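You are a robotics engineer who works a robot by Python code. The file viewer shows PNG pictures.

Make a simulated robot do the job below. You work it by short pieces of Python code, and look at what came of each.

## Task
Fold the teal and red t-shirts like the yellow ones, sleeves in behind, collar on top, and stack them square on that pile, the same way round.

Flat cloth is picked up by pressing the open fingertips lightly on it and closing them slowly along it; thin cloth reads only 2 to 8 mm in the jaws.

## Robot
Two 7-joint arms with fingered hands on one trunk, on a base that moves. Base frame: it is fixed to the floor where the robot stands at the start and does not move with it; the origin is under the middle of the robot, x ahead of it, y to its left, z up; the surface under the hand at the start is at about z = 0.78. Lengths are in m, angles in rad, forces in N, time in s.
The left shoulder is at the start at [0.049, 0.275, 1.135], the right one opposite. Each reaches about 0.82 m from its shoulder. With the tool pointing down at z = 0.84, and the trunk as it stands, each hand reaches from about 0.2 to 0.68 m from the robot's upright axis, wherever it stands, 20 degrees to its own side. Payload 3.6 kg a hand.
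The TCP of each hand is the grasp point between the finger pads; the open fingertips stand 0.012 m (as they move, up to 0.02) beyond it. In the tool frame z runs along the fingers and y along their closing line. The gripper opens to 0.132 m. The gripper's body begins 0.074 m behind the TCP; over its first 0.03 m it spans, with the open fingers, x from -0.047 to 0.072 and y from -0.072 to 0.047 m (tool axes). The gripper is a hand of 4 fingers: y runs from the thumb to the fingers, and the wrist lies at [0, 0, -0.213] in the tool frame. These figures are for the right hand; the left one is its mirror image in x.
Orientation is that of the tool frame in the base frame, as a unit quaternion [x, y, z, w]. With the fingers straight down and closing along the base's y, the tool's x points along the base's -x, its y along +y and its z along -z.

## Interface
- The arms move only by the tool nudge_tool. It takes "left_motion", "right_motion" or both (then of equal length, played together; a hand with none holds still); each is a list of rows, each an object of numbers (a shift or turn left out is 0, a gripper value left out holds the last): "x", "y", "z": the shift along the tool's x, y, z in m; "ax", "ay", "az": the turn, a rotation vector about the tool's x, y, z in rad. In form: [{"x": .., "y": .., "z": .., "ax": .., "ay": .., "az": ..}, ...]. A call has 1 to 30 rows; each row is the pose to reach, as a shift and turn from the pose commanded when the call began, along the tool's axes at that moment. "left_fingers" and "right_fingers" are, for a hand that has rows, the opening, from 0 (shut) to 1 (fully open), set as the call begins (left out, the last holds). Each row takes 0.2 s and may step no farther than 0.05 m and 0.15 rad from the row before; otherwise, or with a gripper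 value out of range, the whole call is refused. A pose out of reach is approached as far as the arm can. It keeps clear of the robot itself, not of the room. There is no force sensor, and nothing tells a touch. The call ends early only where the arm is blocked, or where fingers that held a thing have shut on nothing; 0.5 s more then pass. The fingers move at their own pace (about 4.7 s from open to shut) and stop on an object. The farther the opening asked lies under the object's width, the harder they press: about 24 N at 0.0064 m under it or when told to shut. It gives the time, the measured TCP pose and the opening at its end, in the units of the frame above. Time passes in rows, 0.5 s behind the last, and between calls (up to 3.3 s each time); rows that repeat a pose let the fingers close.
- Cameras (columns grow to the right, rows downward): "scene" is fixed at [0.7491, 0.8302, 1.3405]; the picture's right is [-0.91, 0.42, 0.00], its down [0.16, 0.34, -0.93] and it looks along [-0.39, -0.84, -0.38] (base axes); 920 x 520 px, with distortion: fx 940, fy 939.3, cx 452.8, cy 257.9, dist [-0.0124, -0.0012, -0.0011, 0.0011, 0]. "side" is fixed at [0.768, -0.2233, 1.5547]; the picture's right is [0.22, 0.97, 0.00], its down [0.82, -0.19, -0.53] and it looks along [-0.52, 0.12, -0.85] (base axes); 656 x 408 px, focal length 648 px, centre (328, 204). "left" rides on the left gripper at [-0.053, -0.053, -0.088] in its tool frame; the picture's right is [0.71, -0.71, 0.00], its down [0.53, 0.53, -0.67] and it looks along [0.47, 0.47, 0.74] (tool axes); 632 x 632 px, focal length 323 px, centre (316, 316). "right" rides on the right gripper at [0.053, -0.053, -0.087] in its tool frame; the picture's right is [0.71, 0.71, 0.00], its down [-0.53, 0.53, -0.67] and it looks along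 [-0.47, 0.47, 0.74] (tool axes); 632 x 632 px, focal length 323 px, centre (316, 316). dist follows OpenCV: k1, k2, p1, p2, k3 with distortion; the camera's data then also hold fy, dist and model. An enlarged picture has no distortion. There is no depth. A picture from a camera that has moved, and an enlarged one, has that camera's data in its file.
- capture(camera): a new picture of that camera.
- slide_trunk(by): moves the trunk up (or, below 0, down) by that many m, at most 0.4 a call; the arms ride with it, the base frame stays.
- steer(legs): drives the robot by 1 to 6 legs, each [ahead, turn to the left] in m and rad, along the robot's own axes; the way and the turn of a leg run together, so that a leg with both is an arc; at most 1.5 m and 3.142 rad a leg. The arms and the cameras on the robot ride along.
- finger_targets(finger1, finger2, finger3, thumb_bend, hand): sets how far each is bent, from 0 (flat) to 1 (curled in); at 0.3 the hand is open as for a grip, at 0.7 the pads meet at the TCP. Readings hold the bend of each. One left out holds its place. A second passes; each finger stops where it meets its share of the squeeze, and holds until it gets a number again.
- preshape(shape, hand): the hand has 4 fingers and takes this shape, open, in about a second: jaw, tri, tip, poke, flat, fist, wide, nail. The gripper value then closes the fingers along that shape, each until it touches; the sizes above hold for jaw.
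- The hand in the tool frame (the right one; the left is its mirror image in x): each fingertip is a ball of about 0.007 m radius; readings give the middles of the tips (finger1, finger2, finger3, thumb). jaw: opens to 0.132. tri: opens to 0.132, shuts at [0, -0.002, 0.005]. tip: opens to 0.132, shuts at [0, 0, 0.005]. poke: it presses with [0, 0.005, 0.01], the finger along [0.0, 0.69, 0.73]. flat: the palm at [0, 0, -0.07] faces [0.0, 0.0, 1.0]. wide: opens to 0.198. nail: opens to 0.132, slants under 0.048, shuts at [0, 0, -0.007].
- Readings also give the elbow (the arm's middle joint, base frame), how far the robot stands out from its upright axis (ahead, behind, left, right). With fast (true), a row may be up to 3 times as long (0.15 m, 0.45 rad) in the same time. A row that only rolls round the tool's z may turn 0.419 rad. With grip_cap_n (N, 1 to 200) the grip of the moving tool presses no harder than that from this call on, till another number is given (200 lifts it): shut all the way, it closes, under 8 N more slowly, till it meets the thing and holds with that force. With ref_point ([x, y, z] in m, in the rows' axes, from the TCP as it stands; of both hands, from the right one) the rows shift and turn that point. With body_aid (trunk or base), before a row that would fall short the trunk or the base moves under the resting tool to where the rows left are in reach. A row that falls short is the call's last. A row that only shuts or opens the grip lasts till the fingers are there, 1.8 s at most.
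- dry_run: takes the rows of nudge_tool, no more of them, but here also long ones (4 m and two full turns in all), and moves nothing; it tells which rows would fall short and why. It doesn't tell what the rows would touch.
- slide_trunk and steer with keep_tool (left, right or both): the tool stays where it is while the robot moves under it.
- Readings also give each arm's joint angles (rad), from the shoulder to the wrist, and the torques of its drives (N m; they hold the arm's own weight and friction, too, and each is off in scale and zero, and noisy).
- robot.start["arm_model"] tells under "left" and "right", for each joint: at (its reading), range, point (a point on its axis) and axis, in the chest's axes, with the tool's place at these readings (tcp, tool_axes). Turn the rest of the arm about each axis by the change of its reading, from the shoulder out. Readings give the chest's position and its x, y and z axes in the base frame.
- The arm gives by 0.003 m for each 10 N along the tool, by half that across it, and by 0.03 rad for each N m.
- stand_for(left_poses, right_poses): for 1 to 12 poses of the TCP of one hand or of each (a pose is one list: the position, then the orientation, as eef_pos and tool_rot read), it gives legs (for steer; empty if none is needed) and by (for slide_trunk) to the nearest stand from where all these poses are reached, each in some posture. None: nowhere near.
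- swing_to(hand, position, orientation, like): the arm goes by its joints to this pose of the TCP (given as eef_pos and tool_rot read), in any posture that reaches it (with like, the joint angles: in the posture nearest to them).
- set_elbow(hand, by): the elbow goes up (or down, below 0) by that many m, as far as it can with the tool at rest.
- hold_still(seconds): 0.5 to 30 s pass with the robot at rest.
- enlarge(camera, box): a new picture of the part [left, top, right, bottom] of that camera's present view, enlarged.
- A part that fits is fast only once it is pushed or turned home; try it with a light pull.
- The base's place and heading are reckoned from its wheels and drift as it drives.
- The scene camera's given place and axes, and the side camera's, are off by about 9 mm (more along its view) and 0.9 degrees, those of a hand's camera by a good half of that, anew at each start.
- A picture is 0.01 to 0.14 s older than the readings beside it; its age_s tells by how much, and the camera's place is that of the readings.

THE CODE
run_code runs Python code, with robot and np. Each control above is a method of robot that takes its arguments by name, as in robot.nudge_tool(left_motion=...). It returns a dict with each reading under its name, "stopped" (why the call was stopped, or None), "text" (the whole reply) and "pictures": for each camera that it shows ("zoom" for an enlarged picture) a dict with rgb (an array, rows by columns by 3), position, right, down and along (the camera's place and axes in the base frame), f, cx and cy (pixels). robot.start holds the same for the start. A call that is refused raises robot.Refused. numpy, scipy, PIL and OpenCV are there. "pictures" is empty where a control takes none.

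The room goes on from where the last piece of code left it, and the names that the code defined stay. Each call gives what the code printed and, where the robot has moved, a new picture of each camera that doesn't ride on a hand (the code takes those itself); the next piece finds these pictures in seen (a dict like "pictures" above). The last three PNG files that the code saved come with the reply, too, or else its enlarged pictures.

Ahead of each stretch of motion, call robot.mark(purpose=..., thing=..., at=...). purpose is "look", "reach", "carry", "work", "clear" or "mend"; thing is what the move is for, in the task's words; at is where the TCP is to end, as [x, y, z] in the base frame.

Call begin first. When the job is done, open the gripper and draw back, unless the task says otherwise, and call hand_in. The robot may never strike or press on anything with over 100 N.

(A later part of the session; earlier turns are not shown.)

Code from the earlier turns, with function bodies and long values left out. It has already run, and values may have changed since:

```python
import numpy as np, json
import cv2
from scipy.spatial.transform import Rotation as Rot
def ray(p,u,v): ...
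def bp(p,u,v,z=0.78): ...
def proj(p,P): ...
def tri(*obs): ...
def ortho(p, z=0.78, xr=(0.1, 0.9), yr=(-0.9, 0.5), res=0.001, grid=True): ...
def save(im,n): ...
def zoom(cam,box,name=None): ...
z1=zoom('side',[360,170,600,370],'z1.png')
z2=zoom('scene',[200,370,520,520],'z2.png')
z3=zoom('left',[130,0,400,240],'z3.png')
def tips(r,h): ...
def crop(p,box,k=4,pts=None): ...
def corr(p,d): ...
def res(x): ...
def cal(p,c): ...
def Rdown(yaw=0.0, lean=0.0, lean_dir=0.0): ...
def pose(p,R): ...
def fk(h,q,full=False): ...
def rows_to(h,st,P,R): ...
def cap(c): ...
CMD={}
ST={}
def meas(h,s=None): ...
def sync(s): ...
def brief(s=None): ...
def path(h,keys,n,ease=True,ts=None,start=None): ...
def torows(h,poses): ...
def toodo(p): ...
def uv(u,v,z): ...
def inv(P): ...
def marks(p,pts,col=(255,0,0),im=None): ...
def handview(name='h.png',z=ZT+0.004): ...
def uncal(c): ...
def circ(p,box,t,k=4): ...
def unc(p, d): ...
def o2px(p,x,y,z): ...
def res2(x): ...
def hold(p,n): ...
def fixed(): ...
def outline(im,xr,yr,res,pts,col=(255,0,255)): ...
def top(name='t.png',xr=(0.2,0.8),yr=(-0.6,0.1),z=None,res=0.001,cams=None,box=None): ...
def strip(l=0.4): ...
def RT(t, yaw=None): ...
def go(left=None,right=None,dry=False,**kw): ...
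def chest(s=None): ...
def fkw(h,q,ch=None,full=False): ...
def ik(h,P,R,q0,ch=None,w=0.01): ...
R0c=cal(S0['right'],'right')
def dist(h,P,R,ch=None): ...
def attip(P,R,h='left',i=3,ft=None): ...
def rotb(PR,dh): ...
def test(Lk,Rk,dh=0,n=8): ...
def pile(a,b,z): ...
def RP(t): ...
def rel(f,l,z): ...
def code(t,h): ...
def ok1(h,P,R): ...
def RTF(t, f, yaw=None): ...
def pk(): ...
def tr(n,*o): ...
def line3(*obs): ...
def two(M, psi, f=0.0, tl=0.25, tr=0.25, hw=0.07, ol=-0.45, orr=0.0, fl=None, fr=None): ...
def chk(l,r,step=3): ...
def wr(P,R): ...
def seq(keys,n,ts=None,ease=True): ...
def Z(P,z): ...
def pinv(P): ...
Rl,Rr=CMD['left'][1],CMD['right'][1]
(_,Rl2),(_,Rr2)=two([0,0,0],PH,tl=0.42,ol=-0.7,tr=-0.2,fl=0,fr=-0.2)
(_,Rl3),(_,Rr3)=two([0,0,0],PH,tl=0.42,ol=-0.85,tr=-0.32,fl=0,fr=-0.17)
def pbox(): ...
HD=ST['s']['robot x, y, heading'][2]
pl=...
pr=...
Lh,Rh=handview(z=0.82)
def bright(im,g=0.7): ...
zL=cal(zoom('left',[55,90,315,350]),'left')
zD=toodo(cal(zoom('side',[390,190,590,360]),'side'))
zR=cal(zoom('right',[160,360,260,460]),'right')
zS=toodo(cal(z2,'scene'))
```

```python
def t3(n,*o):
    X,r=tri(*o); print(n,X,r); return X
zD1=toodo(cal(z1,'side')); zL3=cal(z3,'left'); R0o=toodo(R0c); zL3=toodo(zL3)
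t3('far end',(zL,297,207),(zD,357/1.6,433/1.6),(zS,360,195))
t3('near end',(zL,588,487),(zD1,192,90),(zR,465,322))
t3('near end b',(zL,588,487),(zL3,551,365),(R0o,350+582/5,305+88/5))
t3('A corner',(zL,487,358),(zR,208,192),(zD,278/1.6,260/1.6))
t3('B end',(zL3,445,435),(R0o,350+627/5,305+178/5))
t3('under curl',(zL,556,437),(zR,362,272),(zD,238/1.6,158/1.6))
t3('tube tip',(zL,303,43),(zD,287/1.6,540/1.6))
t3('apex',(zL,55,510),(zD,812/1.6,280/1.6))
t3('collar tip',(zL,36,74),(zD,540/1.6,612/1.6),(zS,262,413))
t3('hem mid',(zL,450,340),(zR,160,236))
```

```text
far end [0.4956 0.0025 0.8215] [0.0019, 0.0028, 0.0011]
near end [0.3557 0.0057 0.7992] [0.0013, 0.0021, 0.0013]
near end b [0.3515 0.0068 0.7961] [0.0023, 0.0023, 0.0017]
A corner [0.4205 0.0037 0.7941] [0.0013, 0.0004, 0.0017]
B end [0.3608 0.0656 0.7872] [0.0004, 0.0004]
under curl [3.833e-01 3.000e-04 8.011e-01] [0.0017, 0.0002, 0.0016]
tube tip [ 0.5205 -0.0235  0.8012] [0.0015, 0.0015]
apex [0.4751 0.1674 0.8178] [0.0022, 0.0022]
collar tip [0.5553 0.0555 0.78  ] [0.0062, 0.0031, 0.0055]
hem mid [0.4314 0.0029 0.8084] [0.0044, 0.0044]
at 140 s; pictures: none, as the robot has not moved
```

```python
Rp=Rdown(np.pi,0.75,np.pi/2); Pp=np.array([0.405,0.02,0.809])
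robot.mark(purpose="reach",thing="red t-shirt, hem",at=list(Pp))
pl=path('left',[([0.5,0.1,1.02],Rdown(0.8)),([0.53,0.24,1.06],Rdown(1.45))],16)
pr=path('right',[([0.43,-0.16,0.93],Rdown(2.6,0.5,np.pi/2)),(Pp-0.05*Rp[:,2],Rp)],16)
go(pl,pr,rf=0.26)
Lh,Rh=handview(z=0.805)
zR=cal(zoom('right',[150,150,480,480]),'right'); save(bright(marks(zR,[Pp,Pp+Rp@[0,0.024,0.005],Pp+Rp@[0,-0.024,0.005]],(0,255,0))),'a.png')
```

```text
Traceback (most recent call last):
  File "code79", line 6, in <module>
    go(pl,pr,rf=0.26)
    ~~^^^^^^^^^^^^^^^
  File "code28", line 13, in go
    s=_go(left,right,**kw)
  File "code13", line 42, in go
    s=robot.nudge_tool(**a,**kw); ST['s']=s
Refused: row 6 steps farther than a row can; nothing moved
at 140 s; pictures: scene, side
```

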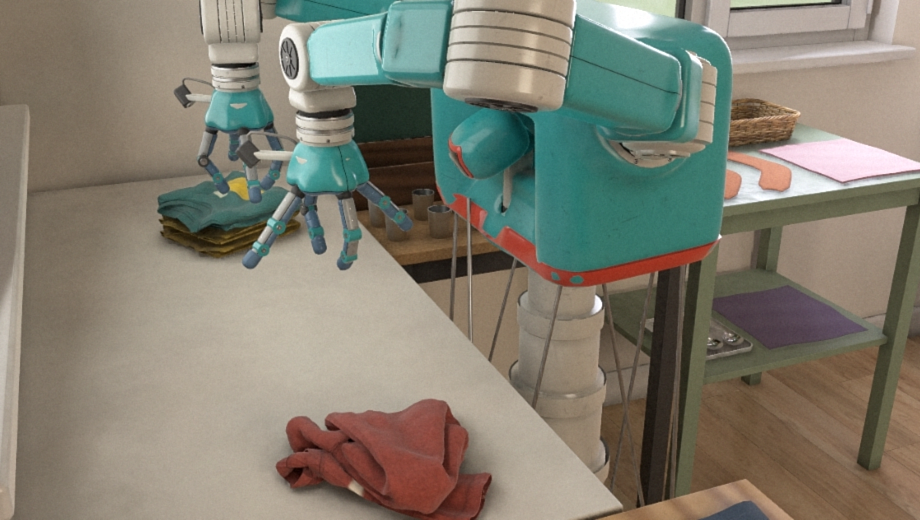

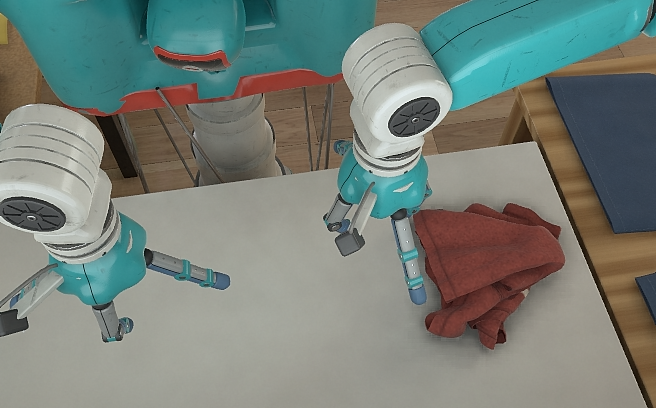

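```python
def steps_ok(h,p,dp=0.046,da=0.14):
    q=[CMD[h]]+p
    return all(np.linalg.norm(np.array(b[0])-a[0])<=dp and Rot.from_matrix(b[1]@a[1].T).magnitude()<=da for a,b in zip(q,q[1:]))
def mv(L=None,R=None,nmin=4,tsl=None,tsr=None,dp=0.046,**kw):
    for n in range(nmin,31):
        pl=path('left',L,n,ts=tsl) if L else None; pr=path('right',R,n,ts=tsr) if R else None
        if (not L or steps_ok('left',pl,dp)) and (not R or steps_ok('right',pr,dp)): break
    return go(pl,pr,**kw)
mv([([0.5,0.1,1.02],Rdown(0.8)),([0.53,0.24,1.06],Rdown(1.45))],[([0.43,-0.16,0.93],Rdown(2.6,0.5,np.pi/2)),(Pp+[0,-0.045,0.02],Rp)],rf=0.26)
Lh,Rh=handview(z=0.805)
zR=cal(zoom('right',[150,150,480,480]),'right'); save(bright(marks(zR,[Pp,Pp+Rp@[0,0.024,0.005],Pp+Rp@[0,-0.024,0.005]],(0,255,0))),'a.png')
```

```text
t 144.6 stopped None base [0.0683, -0.2145, -0.025] chest [0.0766, -0.2137, 1.1047]
left [0.5302 0.2406 1.0599] err [ 0.2  0.6 -0.1] [0.    0.003 0.005] w 0.039 bend [0.06, 0.58, 0.05, 0.58] 
   q [1.836, 1.55, -1.59, 1.553, -1.218, 1.663, 0.267] tq [10.35, 0.51, 5.99, -1.27, -0.05, 0.04, 0.09] elbow [0.254, 0.322, 1.239] 
   tips [[0.5415, 0.3352, 1.0684], [0.5049, 0.2429, 1.0552], [0.5187, 0.1451, 1.0698], [0.5575, 0.2381, 1.0538]]
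right [ 0.4053 -0.0245  0.8287] err [ 0.3  0.5 -0.3] [-0.    -0.003 -0.003] w 0.0338 bend [0.09, 0.6, 0.09, 0.6] 
   q [1.374, 0.19, -1.445, 1.62, -1.977, 0.691, 0.188] tq [9.09, 1.91, 5.67, 2.04, -0.09, -0.61, 0.0] elbow [0.4089, -0.4551, 1.0329] 
   tips [[0.497, -0.0288, 0.8336], [0.405, -0.0372, 0.8093], [0.3133, -0.0288, 0.8323], [0.4057, -0.0024, 0.8407]]
at 145 s; pictures: scene, side, h.png, a.png
```

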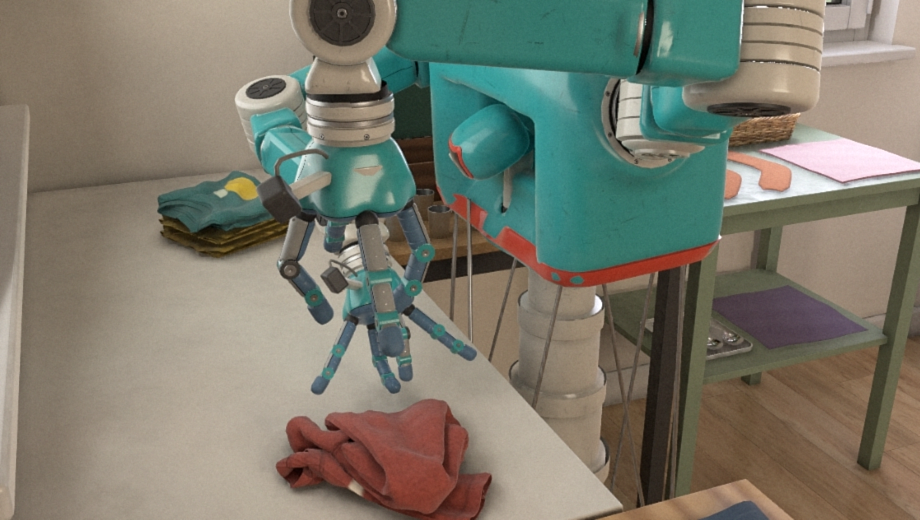

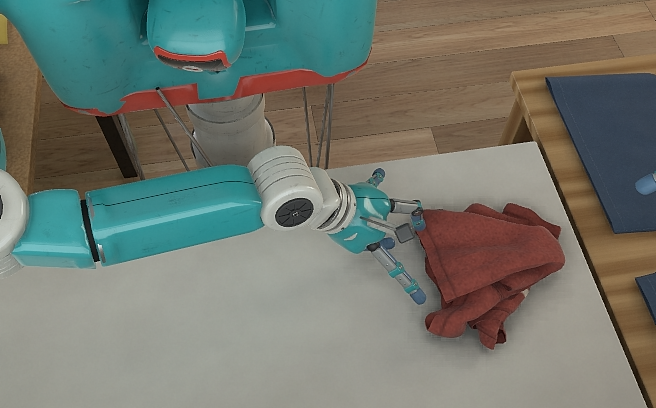

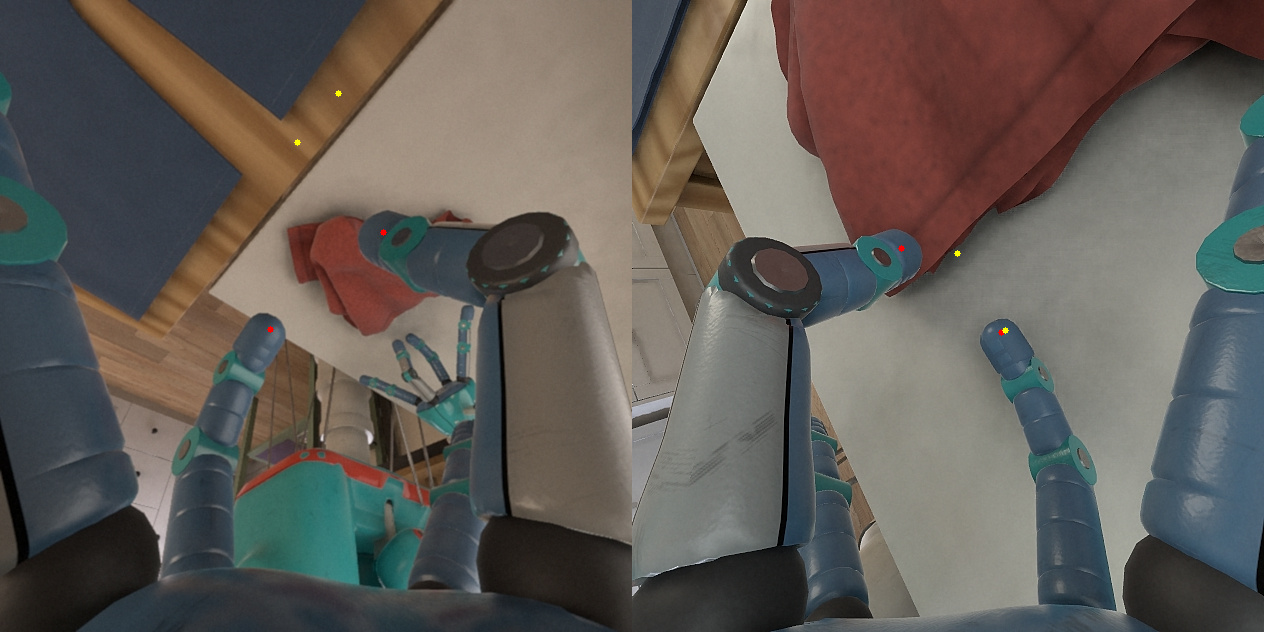

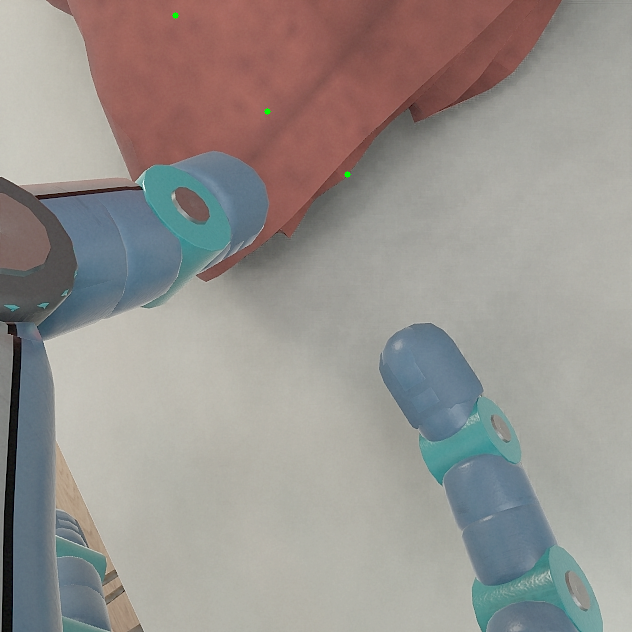

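```python
Pp=np.array([0.404,0.025,0.8095])
mv(None,[(Pp+[0,-0.022,0.002],Rp),(Pp,Rp)],nmin=6)
go(None,[CMD['right']]*8,rf=0)
robot.mark(purpose="work",thing="red t-shirt, shake it out by the hem",at=[0.46,-0.08,1.26])
mv(None,[(Pp+[0,0.0,0.04],Rp),(Pp+[0.005,0.0,0.12],Rp)],nmin=6)
Lh,Rh=handview(z=0.805); zoom('scene',[230,300,560,520],'z.png');
```

```text
t 146.1 stopped None base [0.0683, -0.2145, -0.025] chest [0.0765, -0.2137, 1.1047]
left [0.53   0.2403 1.0597] err [ 0.   0.3 -0.3] [0.    0.003 0.002] w 0.039 bend [0.06, 0.58, 0.05, 0.58] 
   q [1.836, 1.55, -1.59, 1.555, -1.218, 1.663, 0.267] tq [10.85, 0.01, 5.88, -1.61, -0.05, 0.05, 0.08] elbow [0.254, 0.322, 1.239] 
   tips [[0.5415, 0.3349, 1.0682], [0.5047, 0.2427, 1.055], [0.5182, 0.1448, 1.0696], [0.5573, 0.2377, 1.0536]]
right [0.4037 0.0252 0.8096] err [-0.3  0.2  0.1] [-0.     0.001 -0.004] w 0.0338 bend [0.09, 0.6, 0.09, 0.6] 
   q [1.372, 0.016, -1.452, 1.396, -1.943, 0.663, 0.119] tq [9.5, 1.51, 5.72, 2.17, -0.08, -0.63, -0.03] elbow [0.3942, -0.4039, 1.0209] 
   tips [[0.4954, 0.0208, 0.8141], [0.4033, 0.0125, 0.7902], [0.3117, 0.0209, 0.8136], [0.4042, 0.0473, 0.8216]]
t 149.5 stopped None base [0.0683, -0.2145, -0.025] chest [0.0765, -0.2138, 1.1047]
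left [0.5301 0.2401 1.0597] err [ 0.1  0.1 -0.3] [0.    0.003 0.002] w 0.039 bend [0.06, 0.58, 0.05, 0.58] 
   q [1.836, 1.55, -1.59, 1.555, -1.218, 1.663, 0.267] tq [10.73, -0.05, 5.97, -1.84, -0.06, 0.07, 0.06] elbow [0.254, 0.322, 1.239] 
   tips [[0.5416, 0.3347, 1.0682], [0.5048, 0.2425, 1.055], [0.5183, 0.1446, 1.0696], [0.5574, 0.2375, 1.0536]]
right [0.404  0.0247 0.8097] err [ 0.  -0.3  0.2] [-0.     0.    -0.006] w 0.0 bend [0.26, 0.67, 0.26, 0.7] 
   q [1.372, 0.017, -1.452, 1.398, -1.944, 0.663, 0.12] tq [9.31, 1.33, 5.32, 2.27, 0.02, -0.52, -0.05] elbow [0.394, -0.405, 1.021] 
   tips [[0.4806, 0.0267, 0.8071], [0.4041, 0.0224, 0.7978], [0.3273, 0.0274, 0.8065], [0.4042, 0.0325, 0.8076]]
t 152.1 stopped None base [0.0683, -0.2145, -0.025] chest [0.0765, -0.2137, 1.105]
left [0.5301 0.2403 1.0595] err [ 0.1  0.3 -0.5] [0.    0.003 0.002] w 0.039 bend [0.06, 0.58, 0.05, 0.58] 
   q [1.834, 1.55, -1.59, 1.555, -1.218, 1.662, 0.267] tq [10.95, 0.1, 5.76, -1.79, -0.07, 0.09, 0.11] elbow [0.254, 0.322, 1.239] 
   tips [[0.5416, 0.3349, 1.068], [0.5048, 0.2427, 1.0548], [0.5183, 0.1448, 1.0694], [0.5574, 0.2377, 1.0534]]
right [0.4093 0.0257 0.9302] err [0.3 0.7 0.7] [ 0.004  0.001 -0.002] w 0.0 bend [0.28, 0.67, 0.27, 0.7] 
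   q [1.571, 0.099, -1.285, 1.511, -1.78, 0.819, 0.155] tq [9.53, 2.55, 5.84, 0.71, -0.1, -0.66, -0.08] elbow [0.4122, -0.41, 1.0918] 
   tips [[0.4844, 0.0285, 0.9272], [0.4094, 0.0234, 0.9183], [0.3326, 0.0281, 0.927], [0.4095, 0.0336, 0.9281]]
at 153 s; pictures: scene, side, h.png, z.png
```

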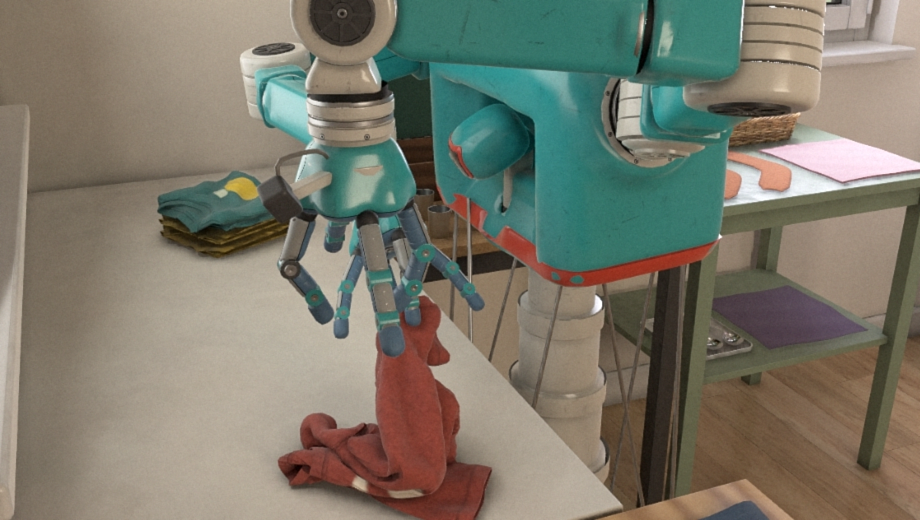

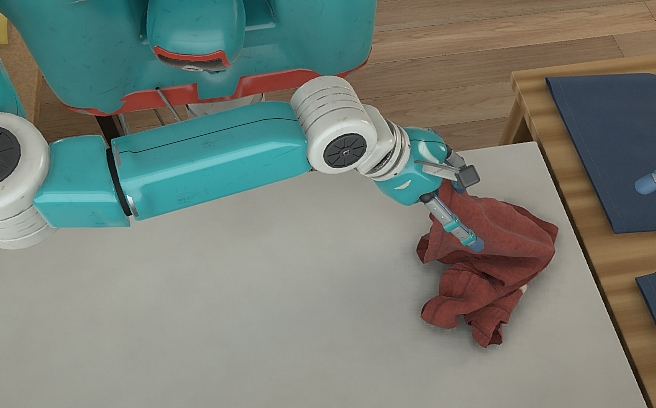

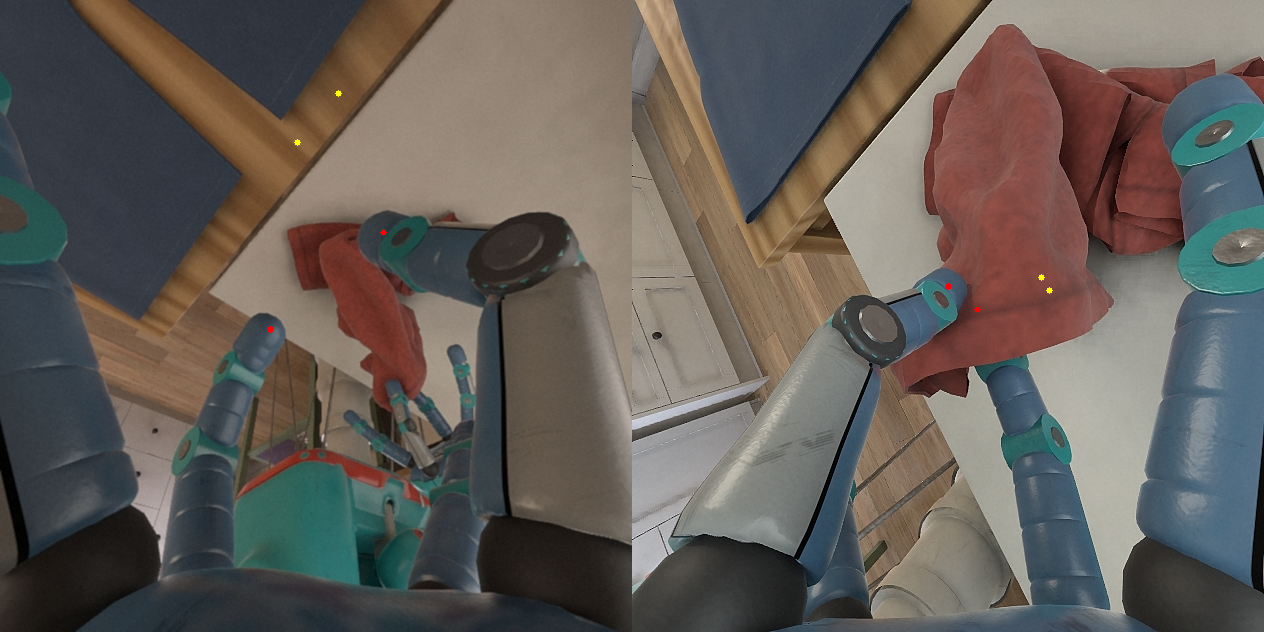

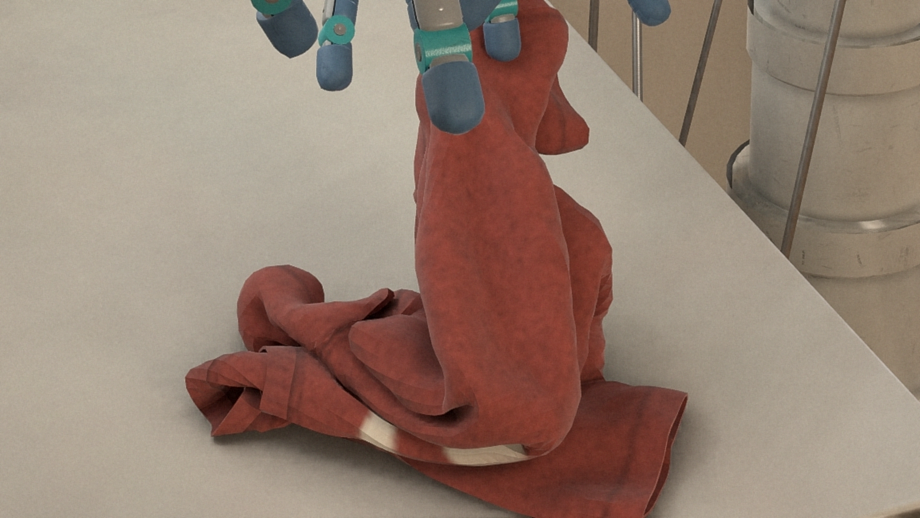

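```python
mv([([0.34,0.24,1.0],Rdown(1.45))],[([0.43,0.01,1.10],Rdown(np.pi,0.6,np.pi/2)),([0.47,-0.085,1.29],Rdown(np.pi,0.25,np.pi/2))],nmin=14)
Lh,Rh=handview(z=0.805); zoom('scene',[100,0,560,460],'z.png');
```

```text
DRY: right hand would fall short: row 8, 9, 10, 11, 12, 13, 14 (row 8: the arm would meet the robot's body; short by 0.032 m and 0.052 rad; the last pose is in reach with the trunk moved by 0.15 m; with body_aid the robot looks for a place from which the rows are in reach)
left fingertips at the last pose, as now bent (base frame): [[0.352, 0.334, 1.008], [0.315, 0.243, 0.995], [0.329, 0.145, 1.01], [0.367, 0.237, 0.994]]
right fingertips at the last pose, as now bent (base frame): [[0.545, -0.084, 1.286], [0.47, -0.093, 1.281], [0.394, -0.084, 1.286], [0.47, -0.079, 1.284]]
Traceback (most recent call last):
  File "code82", line 2, in <module>
    mv([([0.34,0.24,1.0],Rdown(1.45))],[([0.43,0.01,1.10],Rdown(np.pi,0.6,np.pi/2)),([0.47,-0.085,1.29],Rdown(np.pi,0.25,np.pi/2))],nmin=14)
    ~~^^^^^^^^^^^^^^^^^^^^^^^^^^^^^^^^^^^^^^^^^^^^^^^^^^^^^^^^^^^^^^^^^^^^^^^^^^^^^^^^^^^^^^^^^^^^^^^^^^^^^^^^^^^^^^^^^^^^^^^^^^^^^^^^^^^^^^
  File "code80", line 9, in mv
    return go(pl,pr,**kw)
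  File "code28", line 11, in go
    if not dry: raise RuntimeError('not in reach')
                ^^^^^^^^^^^^^^^^^^^^^^^^^^^^^^^^^^
RuntimeError: not in reach
at 153 s; pictures: scene, side
```

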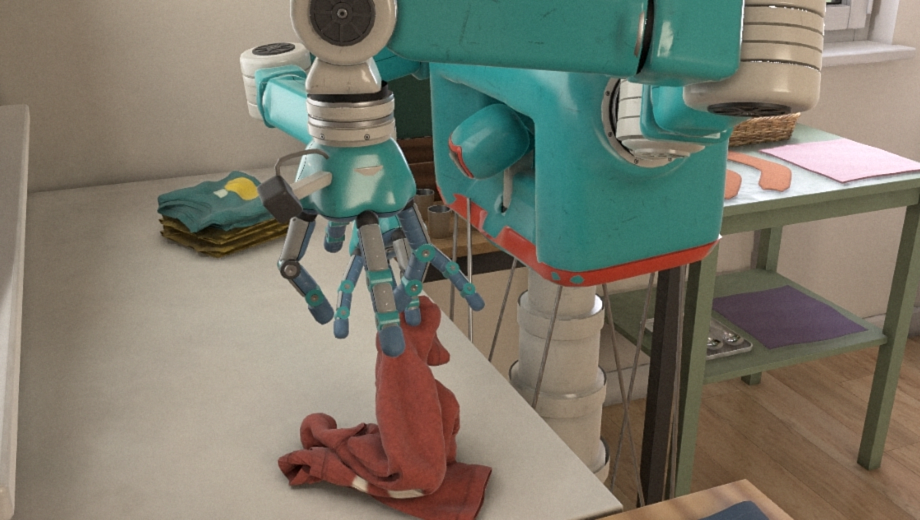

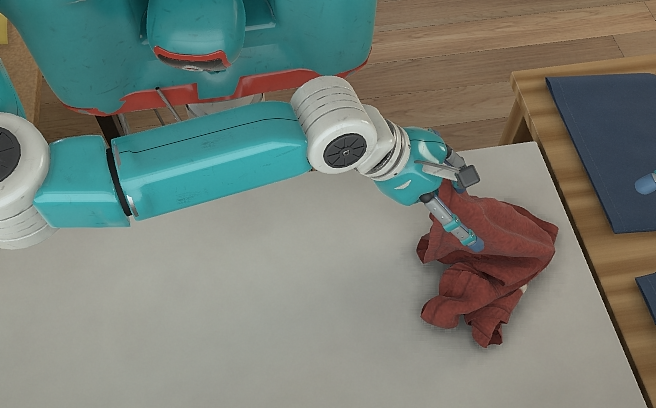

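```python
mv([([0.34,0.24,1.0],Rdown(1.45))],[([0.42,-0.02,1.10],Rdown(np.pi,0.75,np.pi/2)),([0.45,-0.12,1.29],Rdown(np.pi,0.55,np.pi/2))],nmin=14)
Lh,Rh=handview(z=0.805); zoom('scene',[100,0,560,460],'z.png');
```

```text
t 156.0 stopped None base [0.0683, -0.2145, -0.025] chest [0.0763, -0.2135, 1.1049]
left [0.3398 0.2412 1.0002] err [-0.2  1.2  0.2] [0.003 0.003 0.005] w 0.039 bend [0.06, 0.58, 0.05, 0.58] 
   q [1.775, 2.149, -1.59, 2.316, -1.25, 1.56, 0.403] tq [3.98, -2.01, 5.21, -1.69, 0.01, -0.03, 0.0] elbow [0.0759, 0.3598, 1.21] 
   tips [[0.3511, 0.3358, 1.009], [0.3145, 0.2436, 0.9955], [0.3283, 0.1457, 1.0098], [0.3671, 0.2387, 0.9941]]
right [ 0.4496 -0.12    1.2904] err [-0.4  0.   0.4] [ 0.001 -0.004  0.001] w 0.0 bend [0.28, 0.67, 0.27, 0.7] 
   q [2.135, 0.41, -0.833, 1.086, -1.131, 1.635, -0.185] tq [9.54, 4.59, 4.22, -1.46, 0.01, -0.56, 0.0] elbow [0.3709, -0.4521, 1.3011] 
   tips [[0.5247, -0.1177, 1.2872], [0.4498, -0.1246, 1.2792], [0.3729, -0.1185, 1.2864], [0.4498, -0.1127, 1.2868]]
at 159 s; pictures: scene, side, h.png, z.png
```

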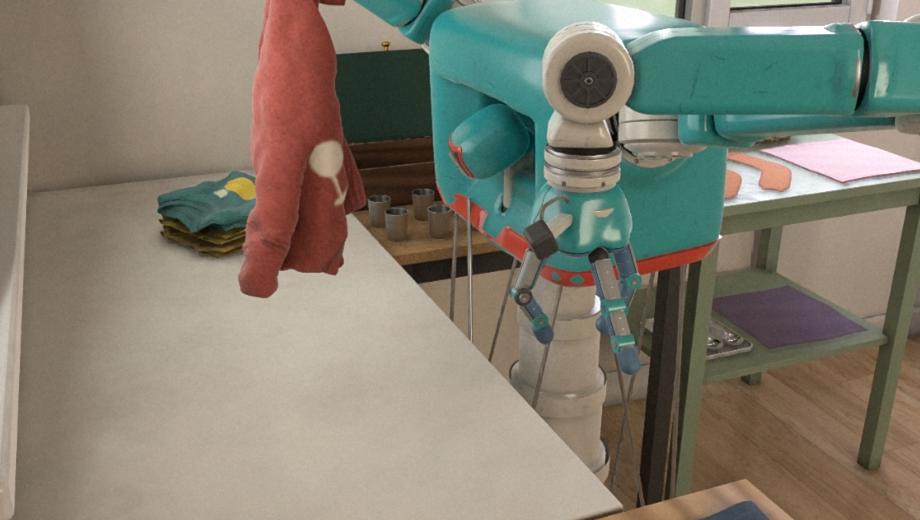

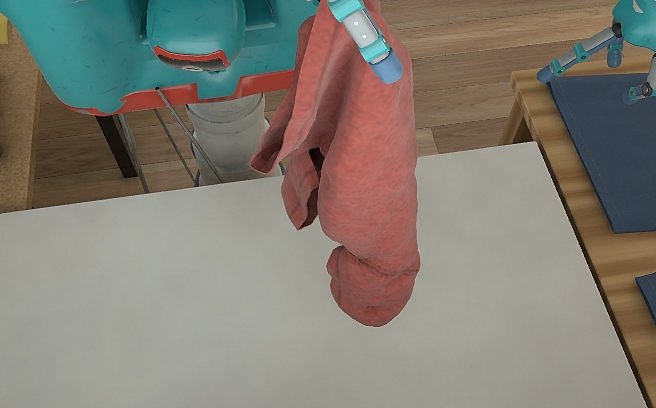

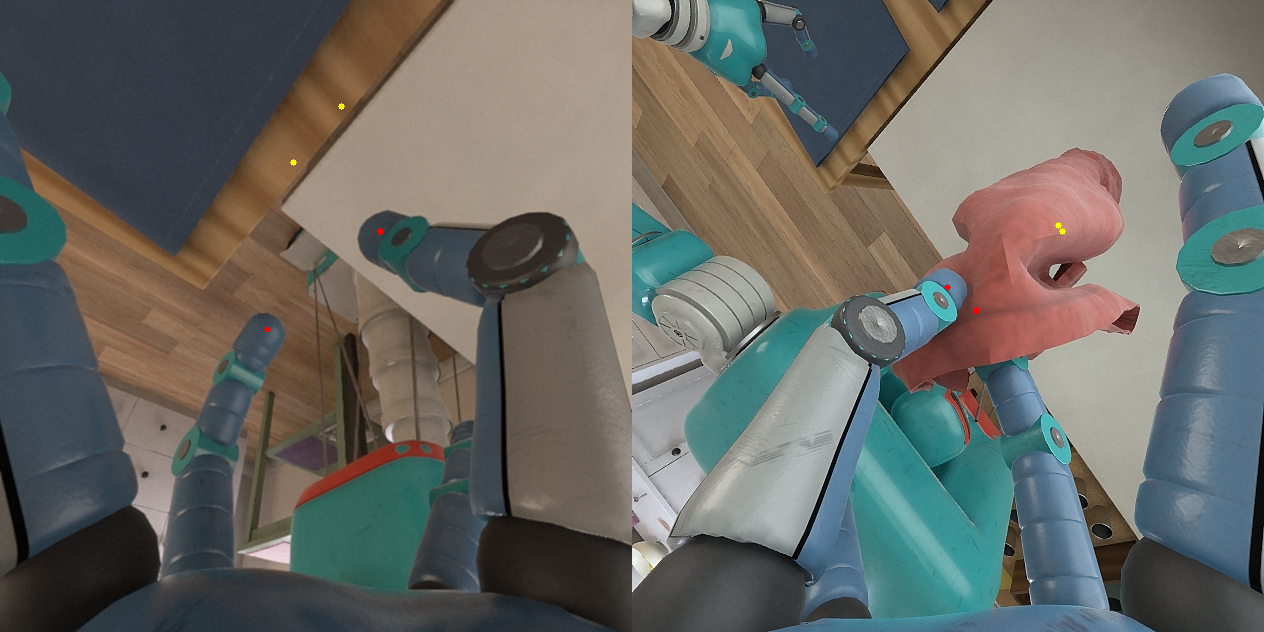

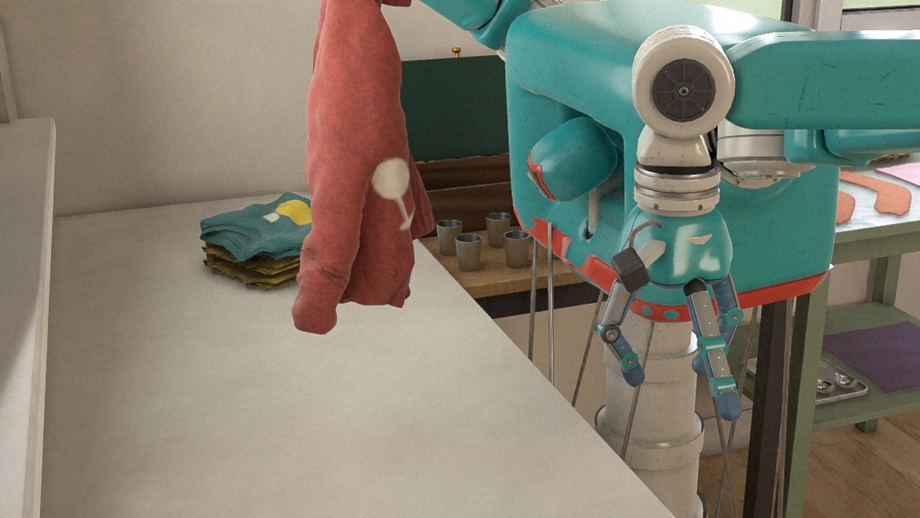

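```python
robot.mark(purpose="work",thing="red t-shirt, lay it out face down",at=[0.48,-0.46,0.83])
D=np.pi/2
keys=[([0.46,-0.105,1.285],Rdown(2.1,0.6,D)),([0.47,-0.085,1.275],Rdown(1.1,0.7,D)),([0.475,-0.07,1.25],Rdown(0.25,0.8,D))]
p1=path('right',keys,26,ease=True); print(steps_ok('right',p1,da=0.15),[dist('right',*p) for p in p1[::5]])
p2=path('right',[([0.478,-0.075,1.17],Rdown(0.15,0.85,D)),([0.48,-0.19,1.04],Rdown(0.05,0.8,D)),([0.48,-0.36,0.90],Rdown(-0.05,0.8,D)),([0.475,-0.46,0.835],Rdown(-0.05,0.8,D))],20,start=p1[-1])
t=robot.dry_run(right_motion=torows('right',p1[1::2]+p2[1::2]))['text']; print(t)
```

```text
True [0.549, 0.551, 0.552, 0.547, 0.538, 0.527]
right hand would fall short: row 19, 20, 21, 22, 23 (row 19: joint 7 at its end (1 is at the shoulder); short by 0.005 m and 0.454 rad; another posture of the arm reaches the last pose; with body_aid the robot looks for a place from which the rows are in reach)
right fingertips at the last pose, as now bent (base frame): [[0.4, -0.454, 0.835], [0.476, -0.448, 0.837], [0.551, -0.46, 0.83], [0.475, -0.458, 0.827]]
at 159 s; pictures: scene, side
```

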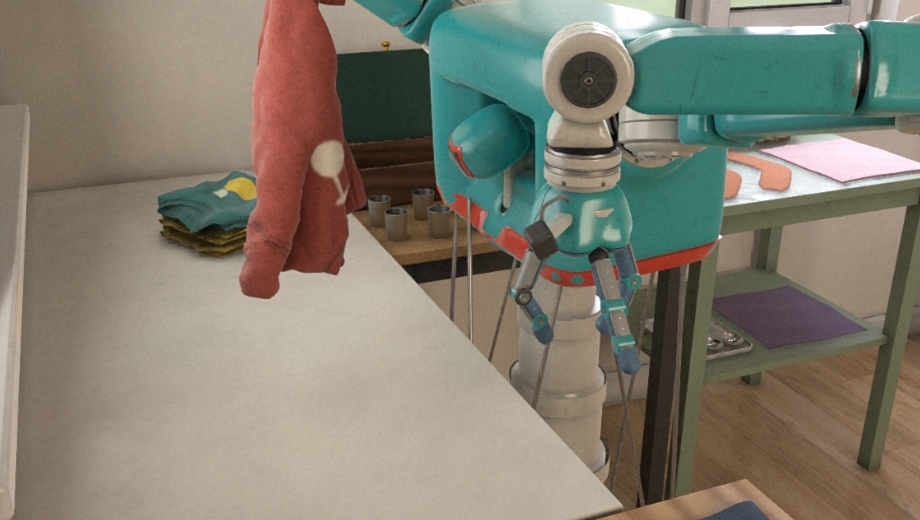

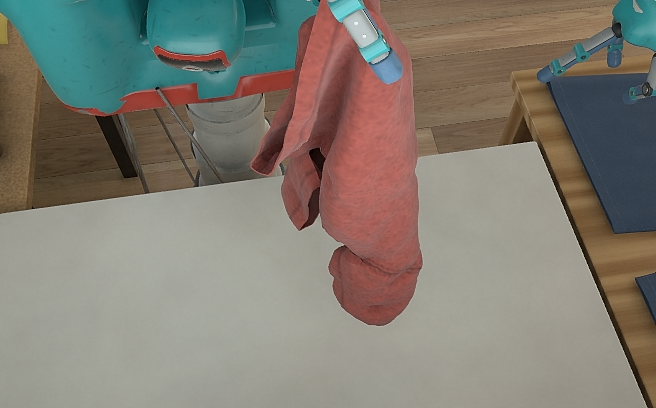

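```python
for la,lb,lc,yw in ((0.8,0.55,0.35,0.15),(0.75,0.45,0.3,0.25),(0.7,0.3,0.3,0.3)):
    p2=path('right',[([0.478,-0.08,1.17],Rdown(0.25,la,D)),([0.48,-0.19,1.04],Rdown(yw,lb,D)),([0.48,-0.36,0.90],Rdown(yw/2,lc,D)),([0.475,-0.45,0.825],Rdown(0,lc,D))],20,start=p1[-1])
    t=robot.dry_run(right_motion=torows('right',p1[3::3]+p1[-1:]+p2))['text']; print(t.split('\n')[0])
```

```text
every row is in reach
every row is in reach
every row is in reach
at 159 s; pictures: scene, side
```

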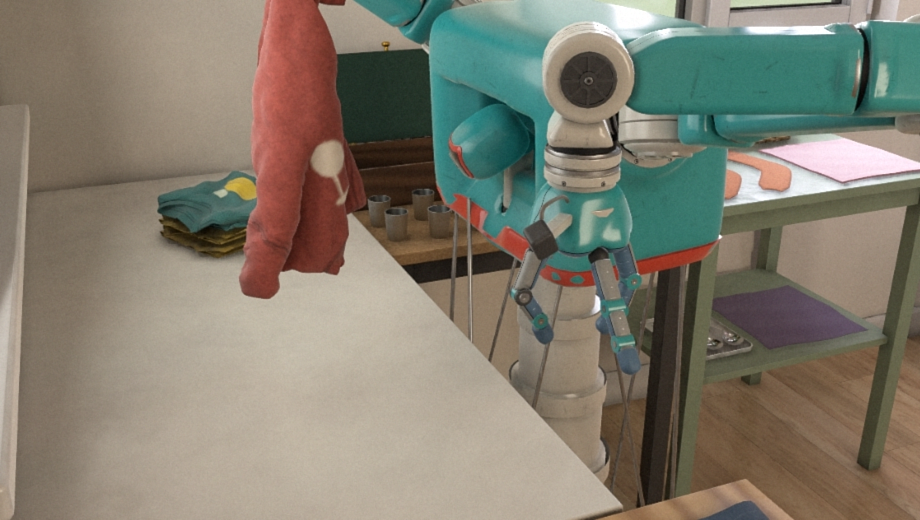

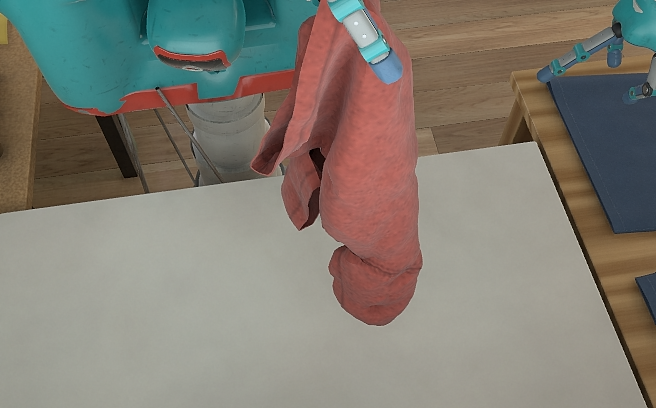

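```python
go(None,p1,quiet=True)
Lh,Rh=handview(z=0.805); zoom('scene',[130,0,460,360],'z.png');
```

```text
at 166 s; pictures: scene, side, h.png, z.png
```

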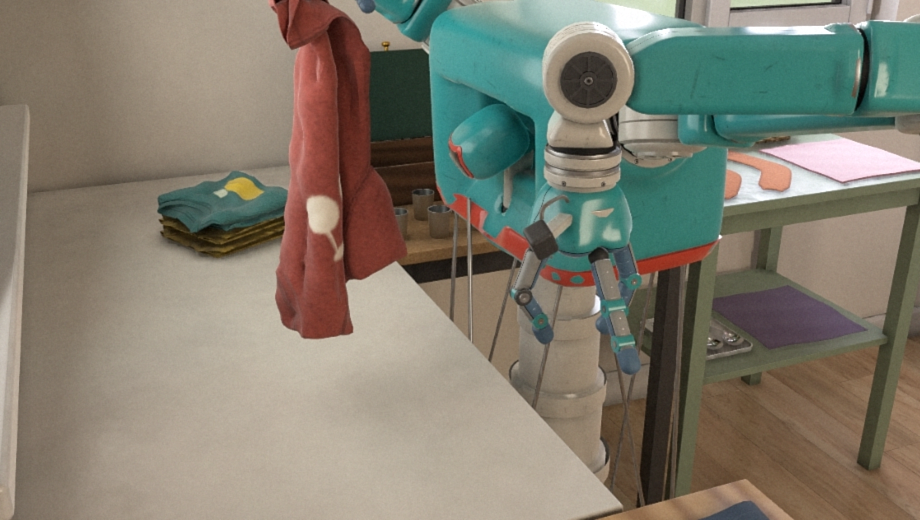

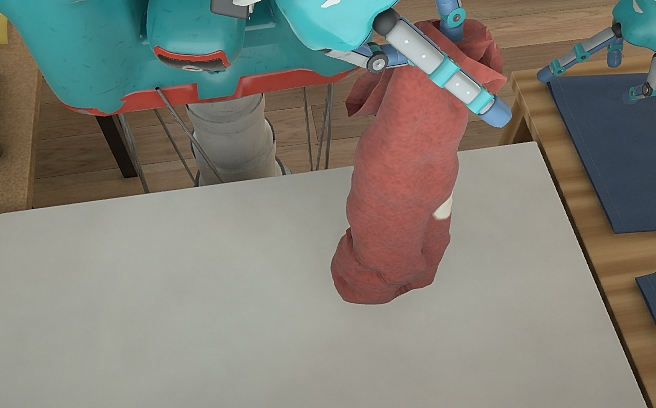

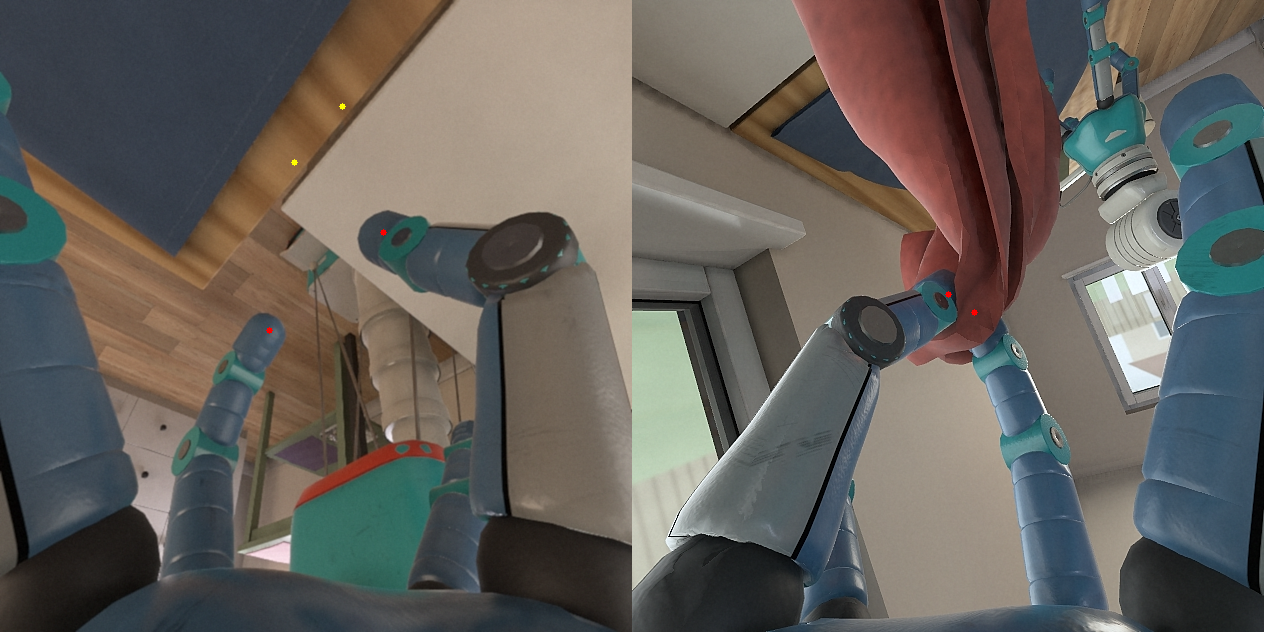

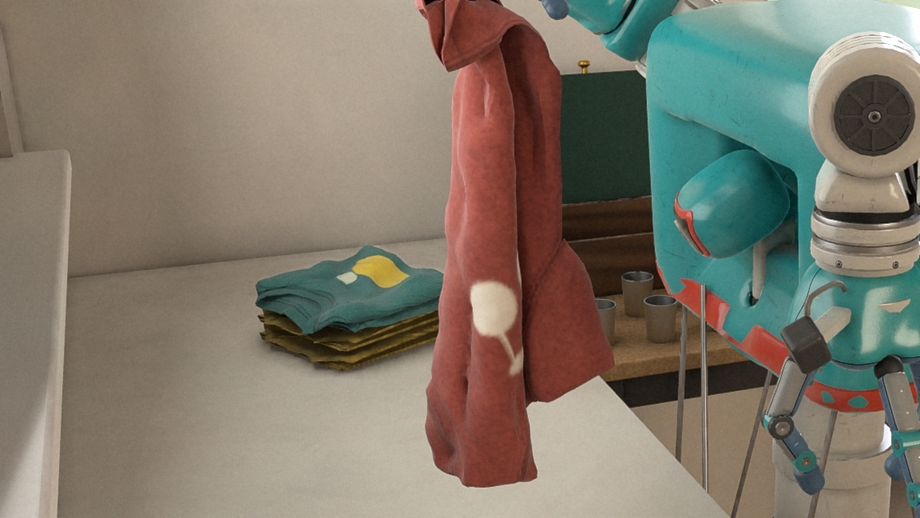

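```python
robot.mark(purpose="mend",thing="red t-shirt, untwist the hem and lay it face down toward the left",at=[0.48,-0.46,1.26])
mv(None,[([0.478,-0.17,1.28],Rdown(1.2,0.55,D)),([0.48,-0.33,1.28],Rdown(2.2,0.3,D)),([0.48,-0.47,1.265],Rdown(np.pi,0.15,D))],nmin=26)
Lh,Rh=handview(z=0.805); zoom('scene',[100,0,430,300],'z.png');
```

```text
t 171.5 stopped None base [0.0683, -0.2145, -0.025] chest [0.0763, -0.214, 1.1049]
left [0.3401 0.24   1.0003] err [0.1 0.  0.3] [0.003 0.003 0.005] w 0.039 bend [0.06, 0.58, 0.05, 0.58] 
   q [1.773, 2.145, -1.588, 2.316, -1.248, 1.56, 0.407] tq [4.19, -1.23, 5.09, -1.56, -0.07, 0.04, 0.06] elbow [0.0771, 0.3599, 1.2101] 
   tips [[0.3514, 0.3346, 1.0091], [0.3148, 0.2424, 0.9956], [0.3286, 0.1445, 1.0099], [0.3674, 0.2375, 0.9942]]
right [ 0.4798 -0.47    1.2646] err [-0.2  0.  -0.4] [ 0.002 -0.004 -0.004] w 0.0 bend [0.28, 0.67, 0.27, 0.7] 
   q [2.241, 1.168, -1.421, 1.356, -0.862, 1.941, -0.74] tq [8.15, 0.38, 4.54, -2.7, 0.09, -0.15, -0.06] elbow [0.2848, -0.6591, 1.329] 
   tips [[0.5549, -0.4696, 1.2607], [0.4799, -0.4786, 1.2561], [0.4031, -0.4697, 1.2604], [0.4798, -0.4662, 1.2591]]
at 174 s; pictures: scene, side, h.png, z.png
```

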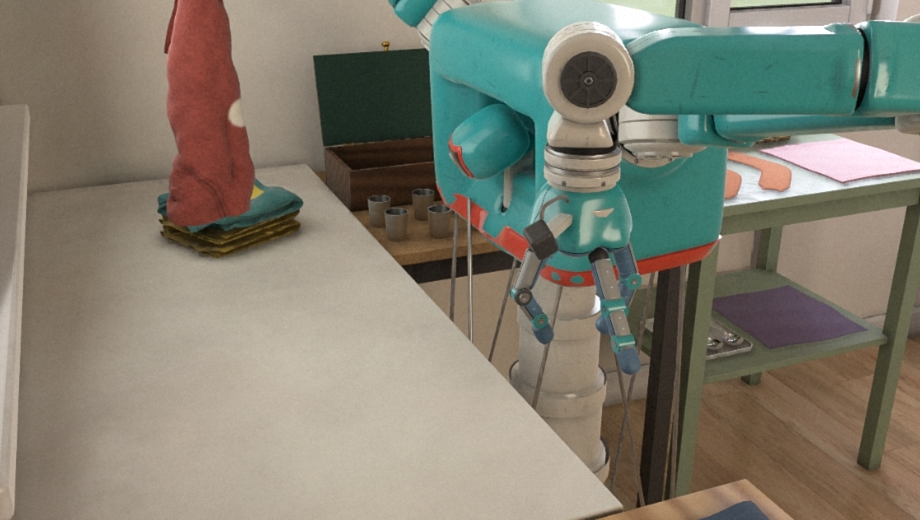

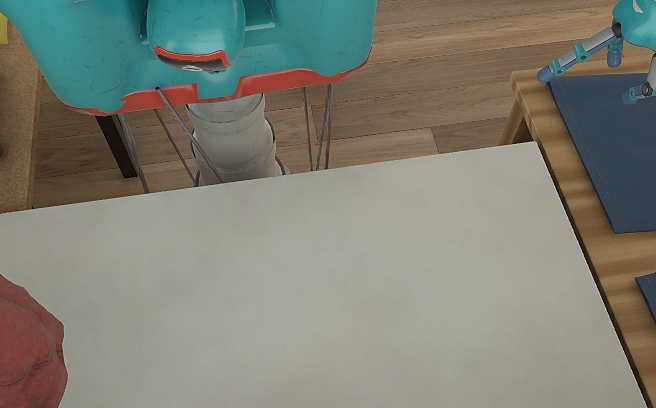

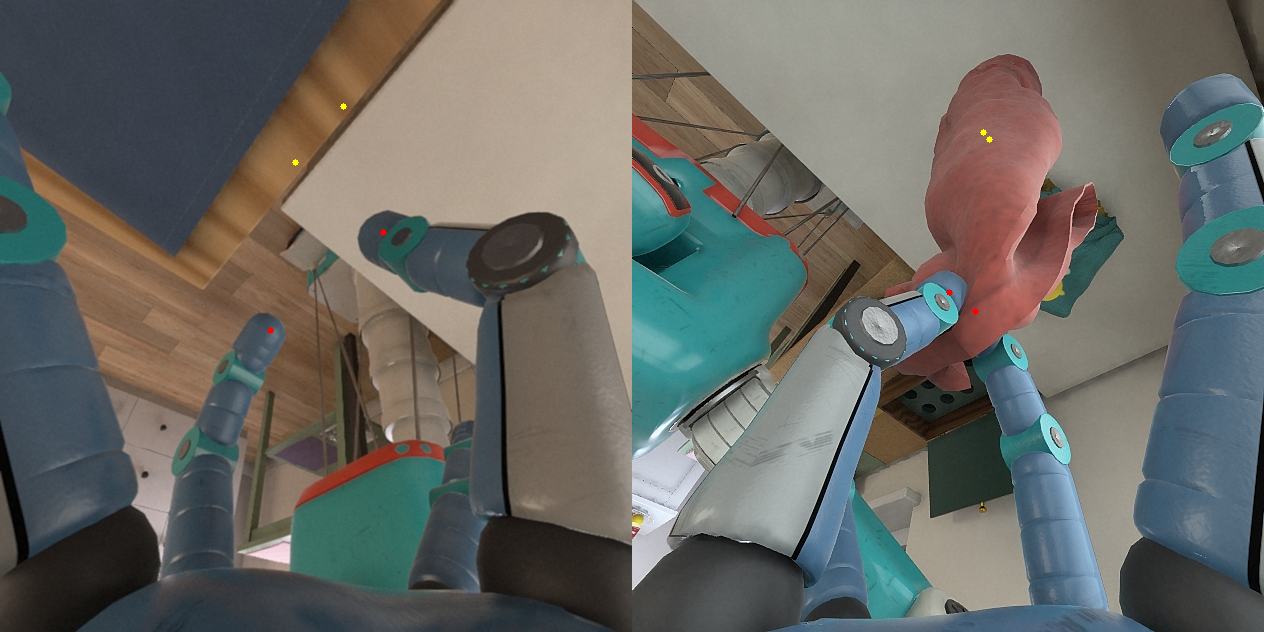

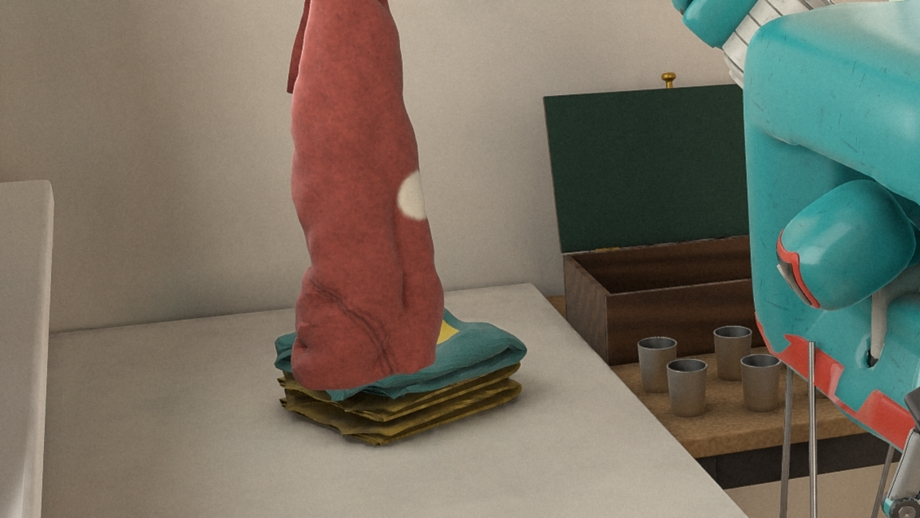

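```python
robot.mark(purpose="work",thing="red t-shirt, lay it out face down",at=[0.45,-0.06,0.83])
mv(None,[([0.515,-0.475,1.20],Rdown(2.6,0.1,D)),([0.505,-0.37,1.10],Rdown(2.5,0.0,D)),([0.48,-0.19,0.94],Rdown(2.8,0.05,D)),([0.455,-0.06,0.83],Rdown(3.0,0.35,D))],nmin=22)
Lh,Rh=handview(z=0.79); top(yr=(-0.62,0.12),z=0.795); zoom('scene',[130,220,480,450],'z.png');
```

```text
t 178.4 stopped None base [0.0683, -0.2145, -0.025] chest [0.0763, -0.2137, 1.1054]
left [0.3401 0.2403 1.0001] err [0.1 0.3 0.1] [0.003 0.003 0.005] w 0.039 bend [0.06, 0.58, 0.05, 0.58] 
   q [1.772, 2.145, -1.59, 2.316, -1.25, 1.559, 0.407] tq [3.9, -1.47, 5.0, -1.63, -0.01, 0.04, 0.03] elbow [0.0771, 0.3599, 1.2101] 
   tips [[0.3514, 0.3349, 1.0089], [0.3148, 0.2427, 0.9954], [0.3286, 0.1448, 1.0097], [0.3674, 0.2378, 0.994]]
right [ 0.455  -0.0598  0.8294] err [ 0.   0.2 -0.6] [-0.002 -0.004 -0.003] w 0.0 bend [0.28, 0.67, 0.27, 0.7] 
   q [1.747, 0.112, -1.669, 1.353, -1.389, 0.833, 0.082] tq [9.75, 4.22, 4.92, -1.28, -0.09, -0.52, 0.01] elbow [0.41, -0.3989, 1.1359] 
   tips [[0.5294, -0.0685, 0.8222], [0.4537, -0.0665, 0.8194], [0.379, -0.0486, 0.8289], [0.4554, -0.0551, 0.8247]]
at 179 s; pictures: scene, side, h.png, t.png, z.png
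```

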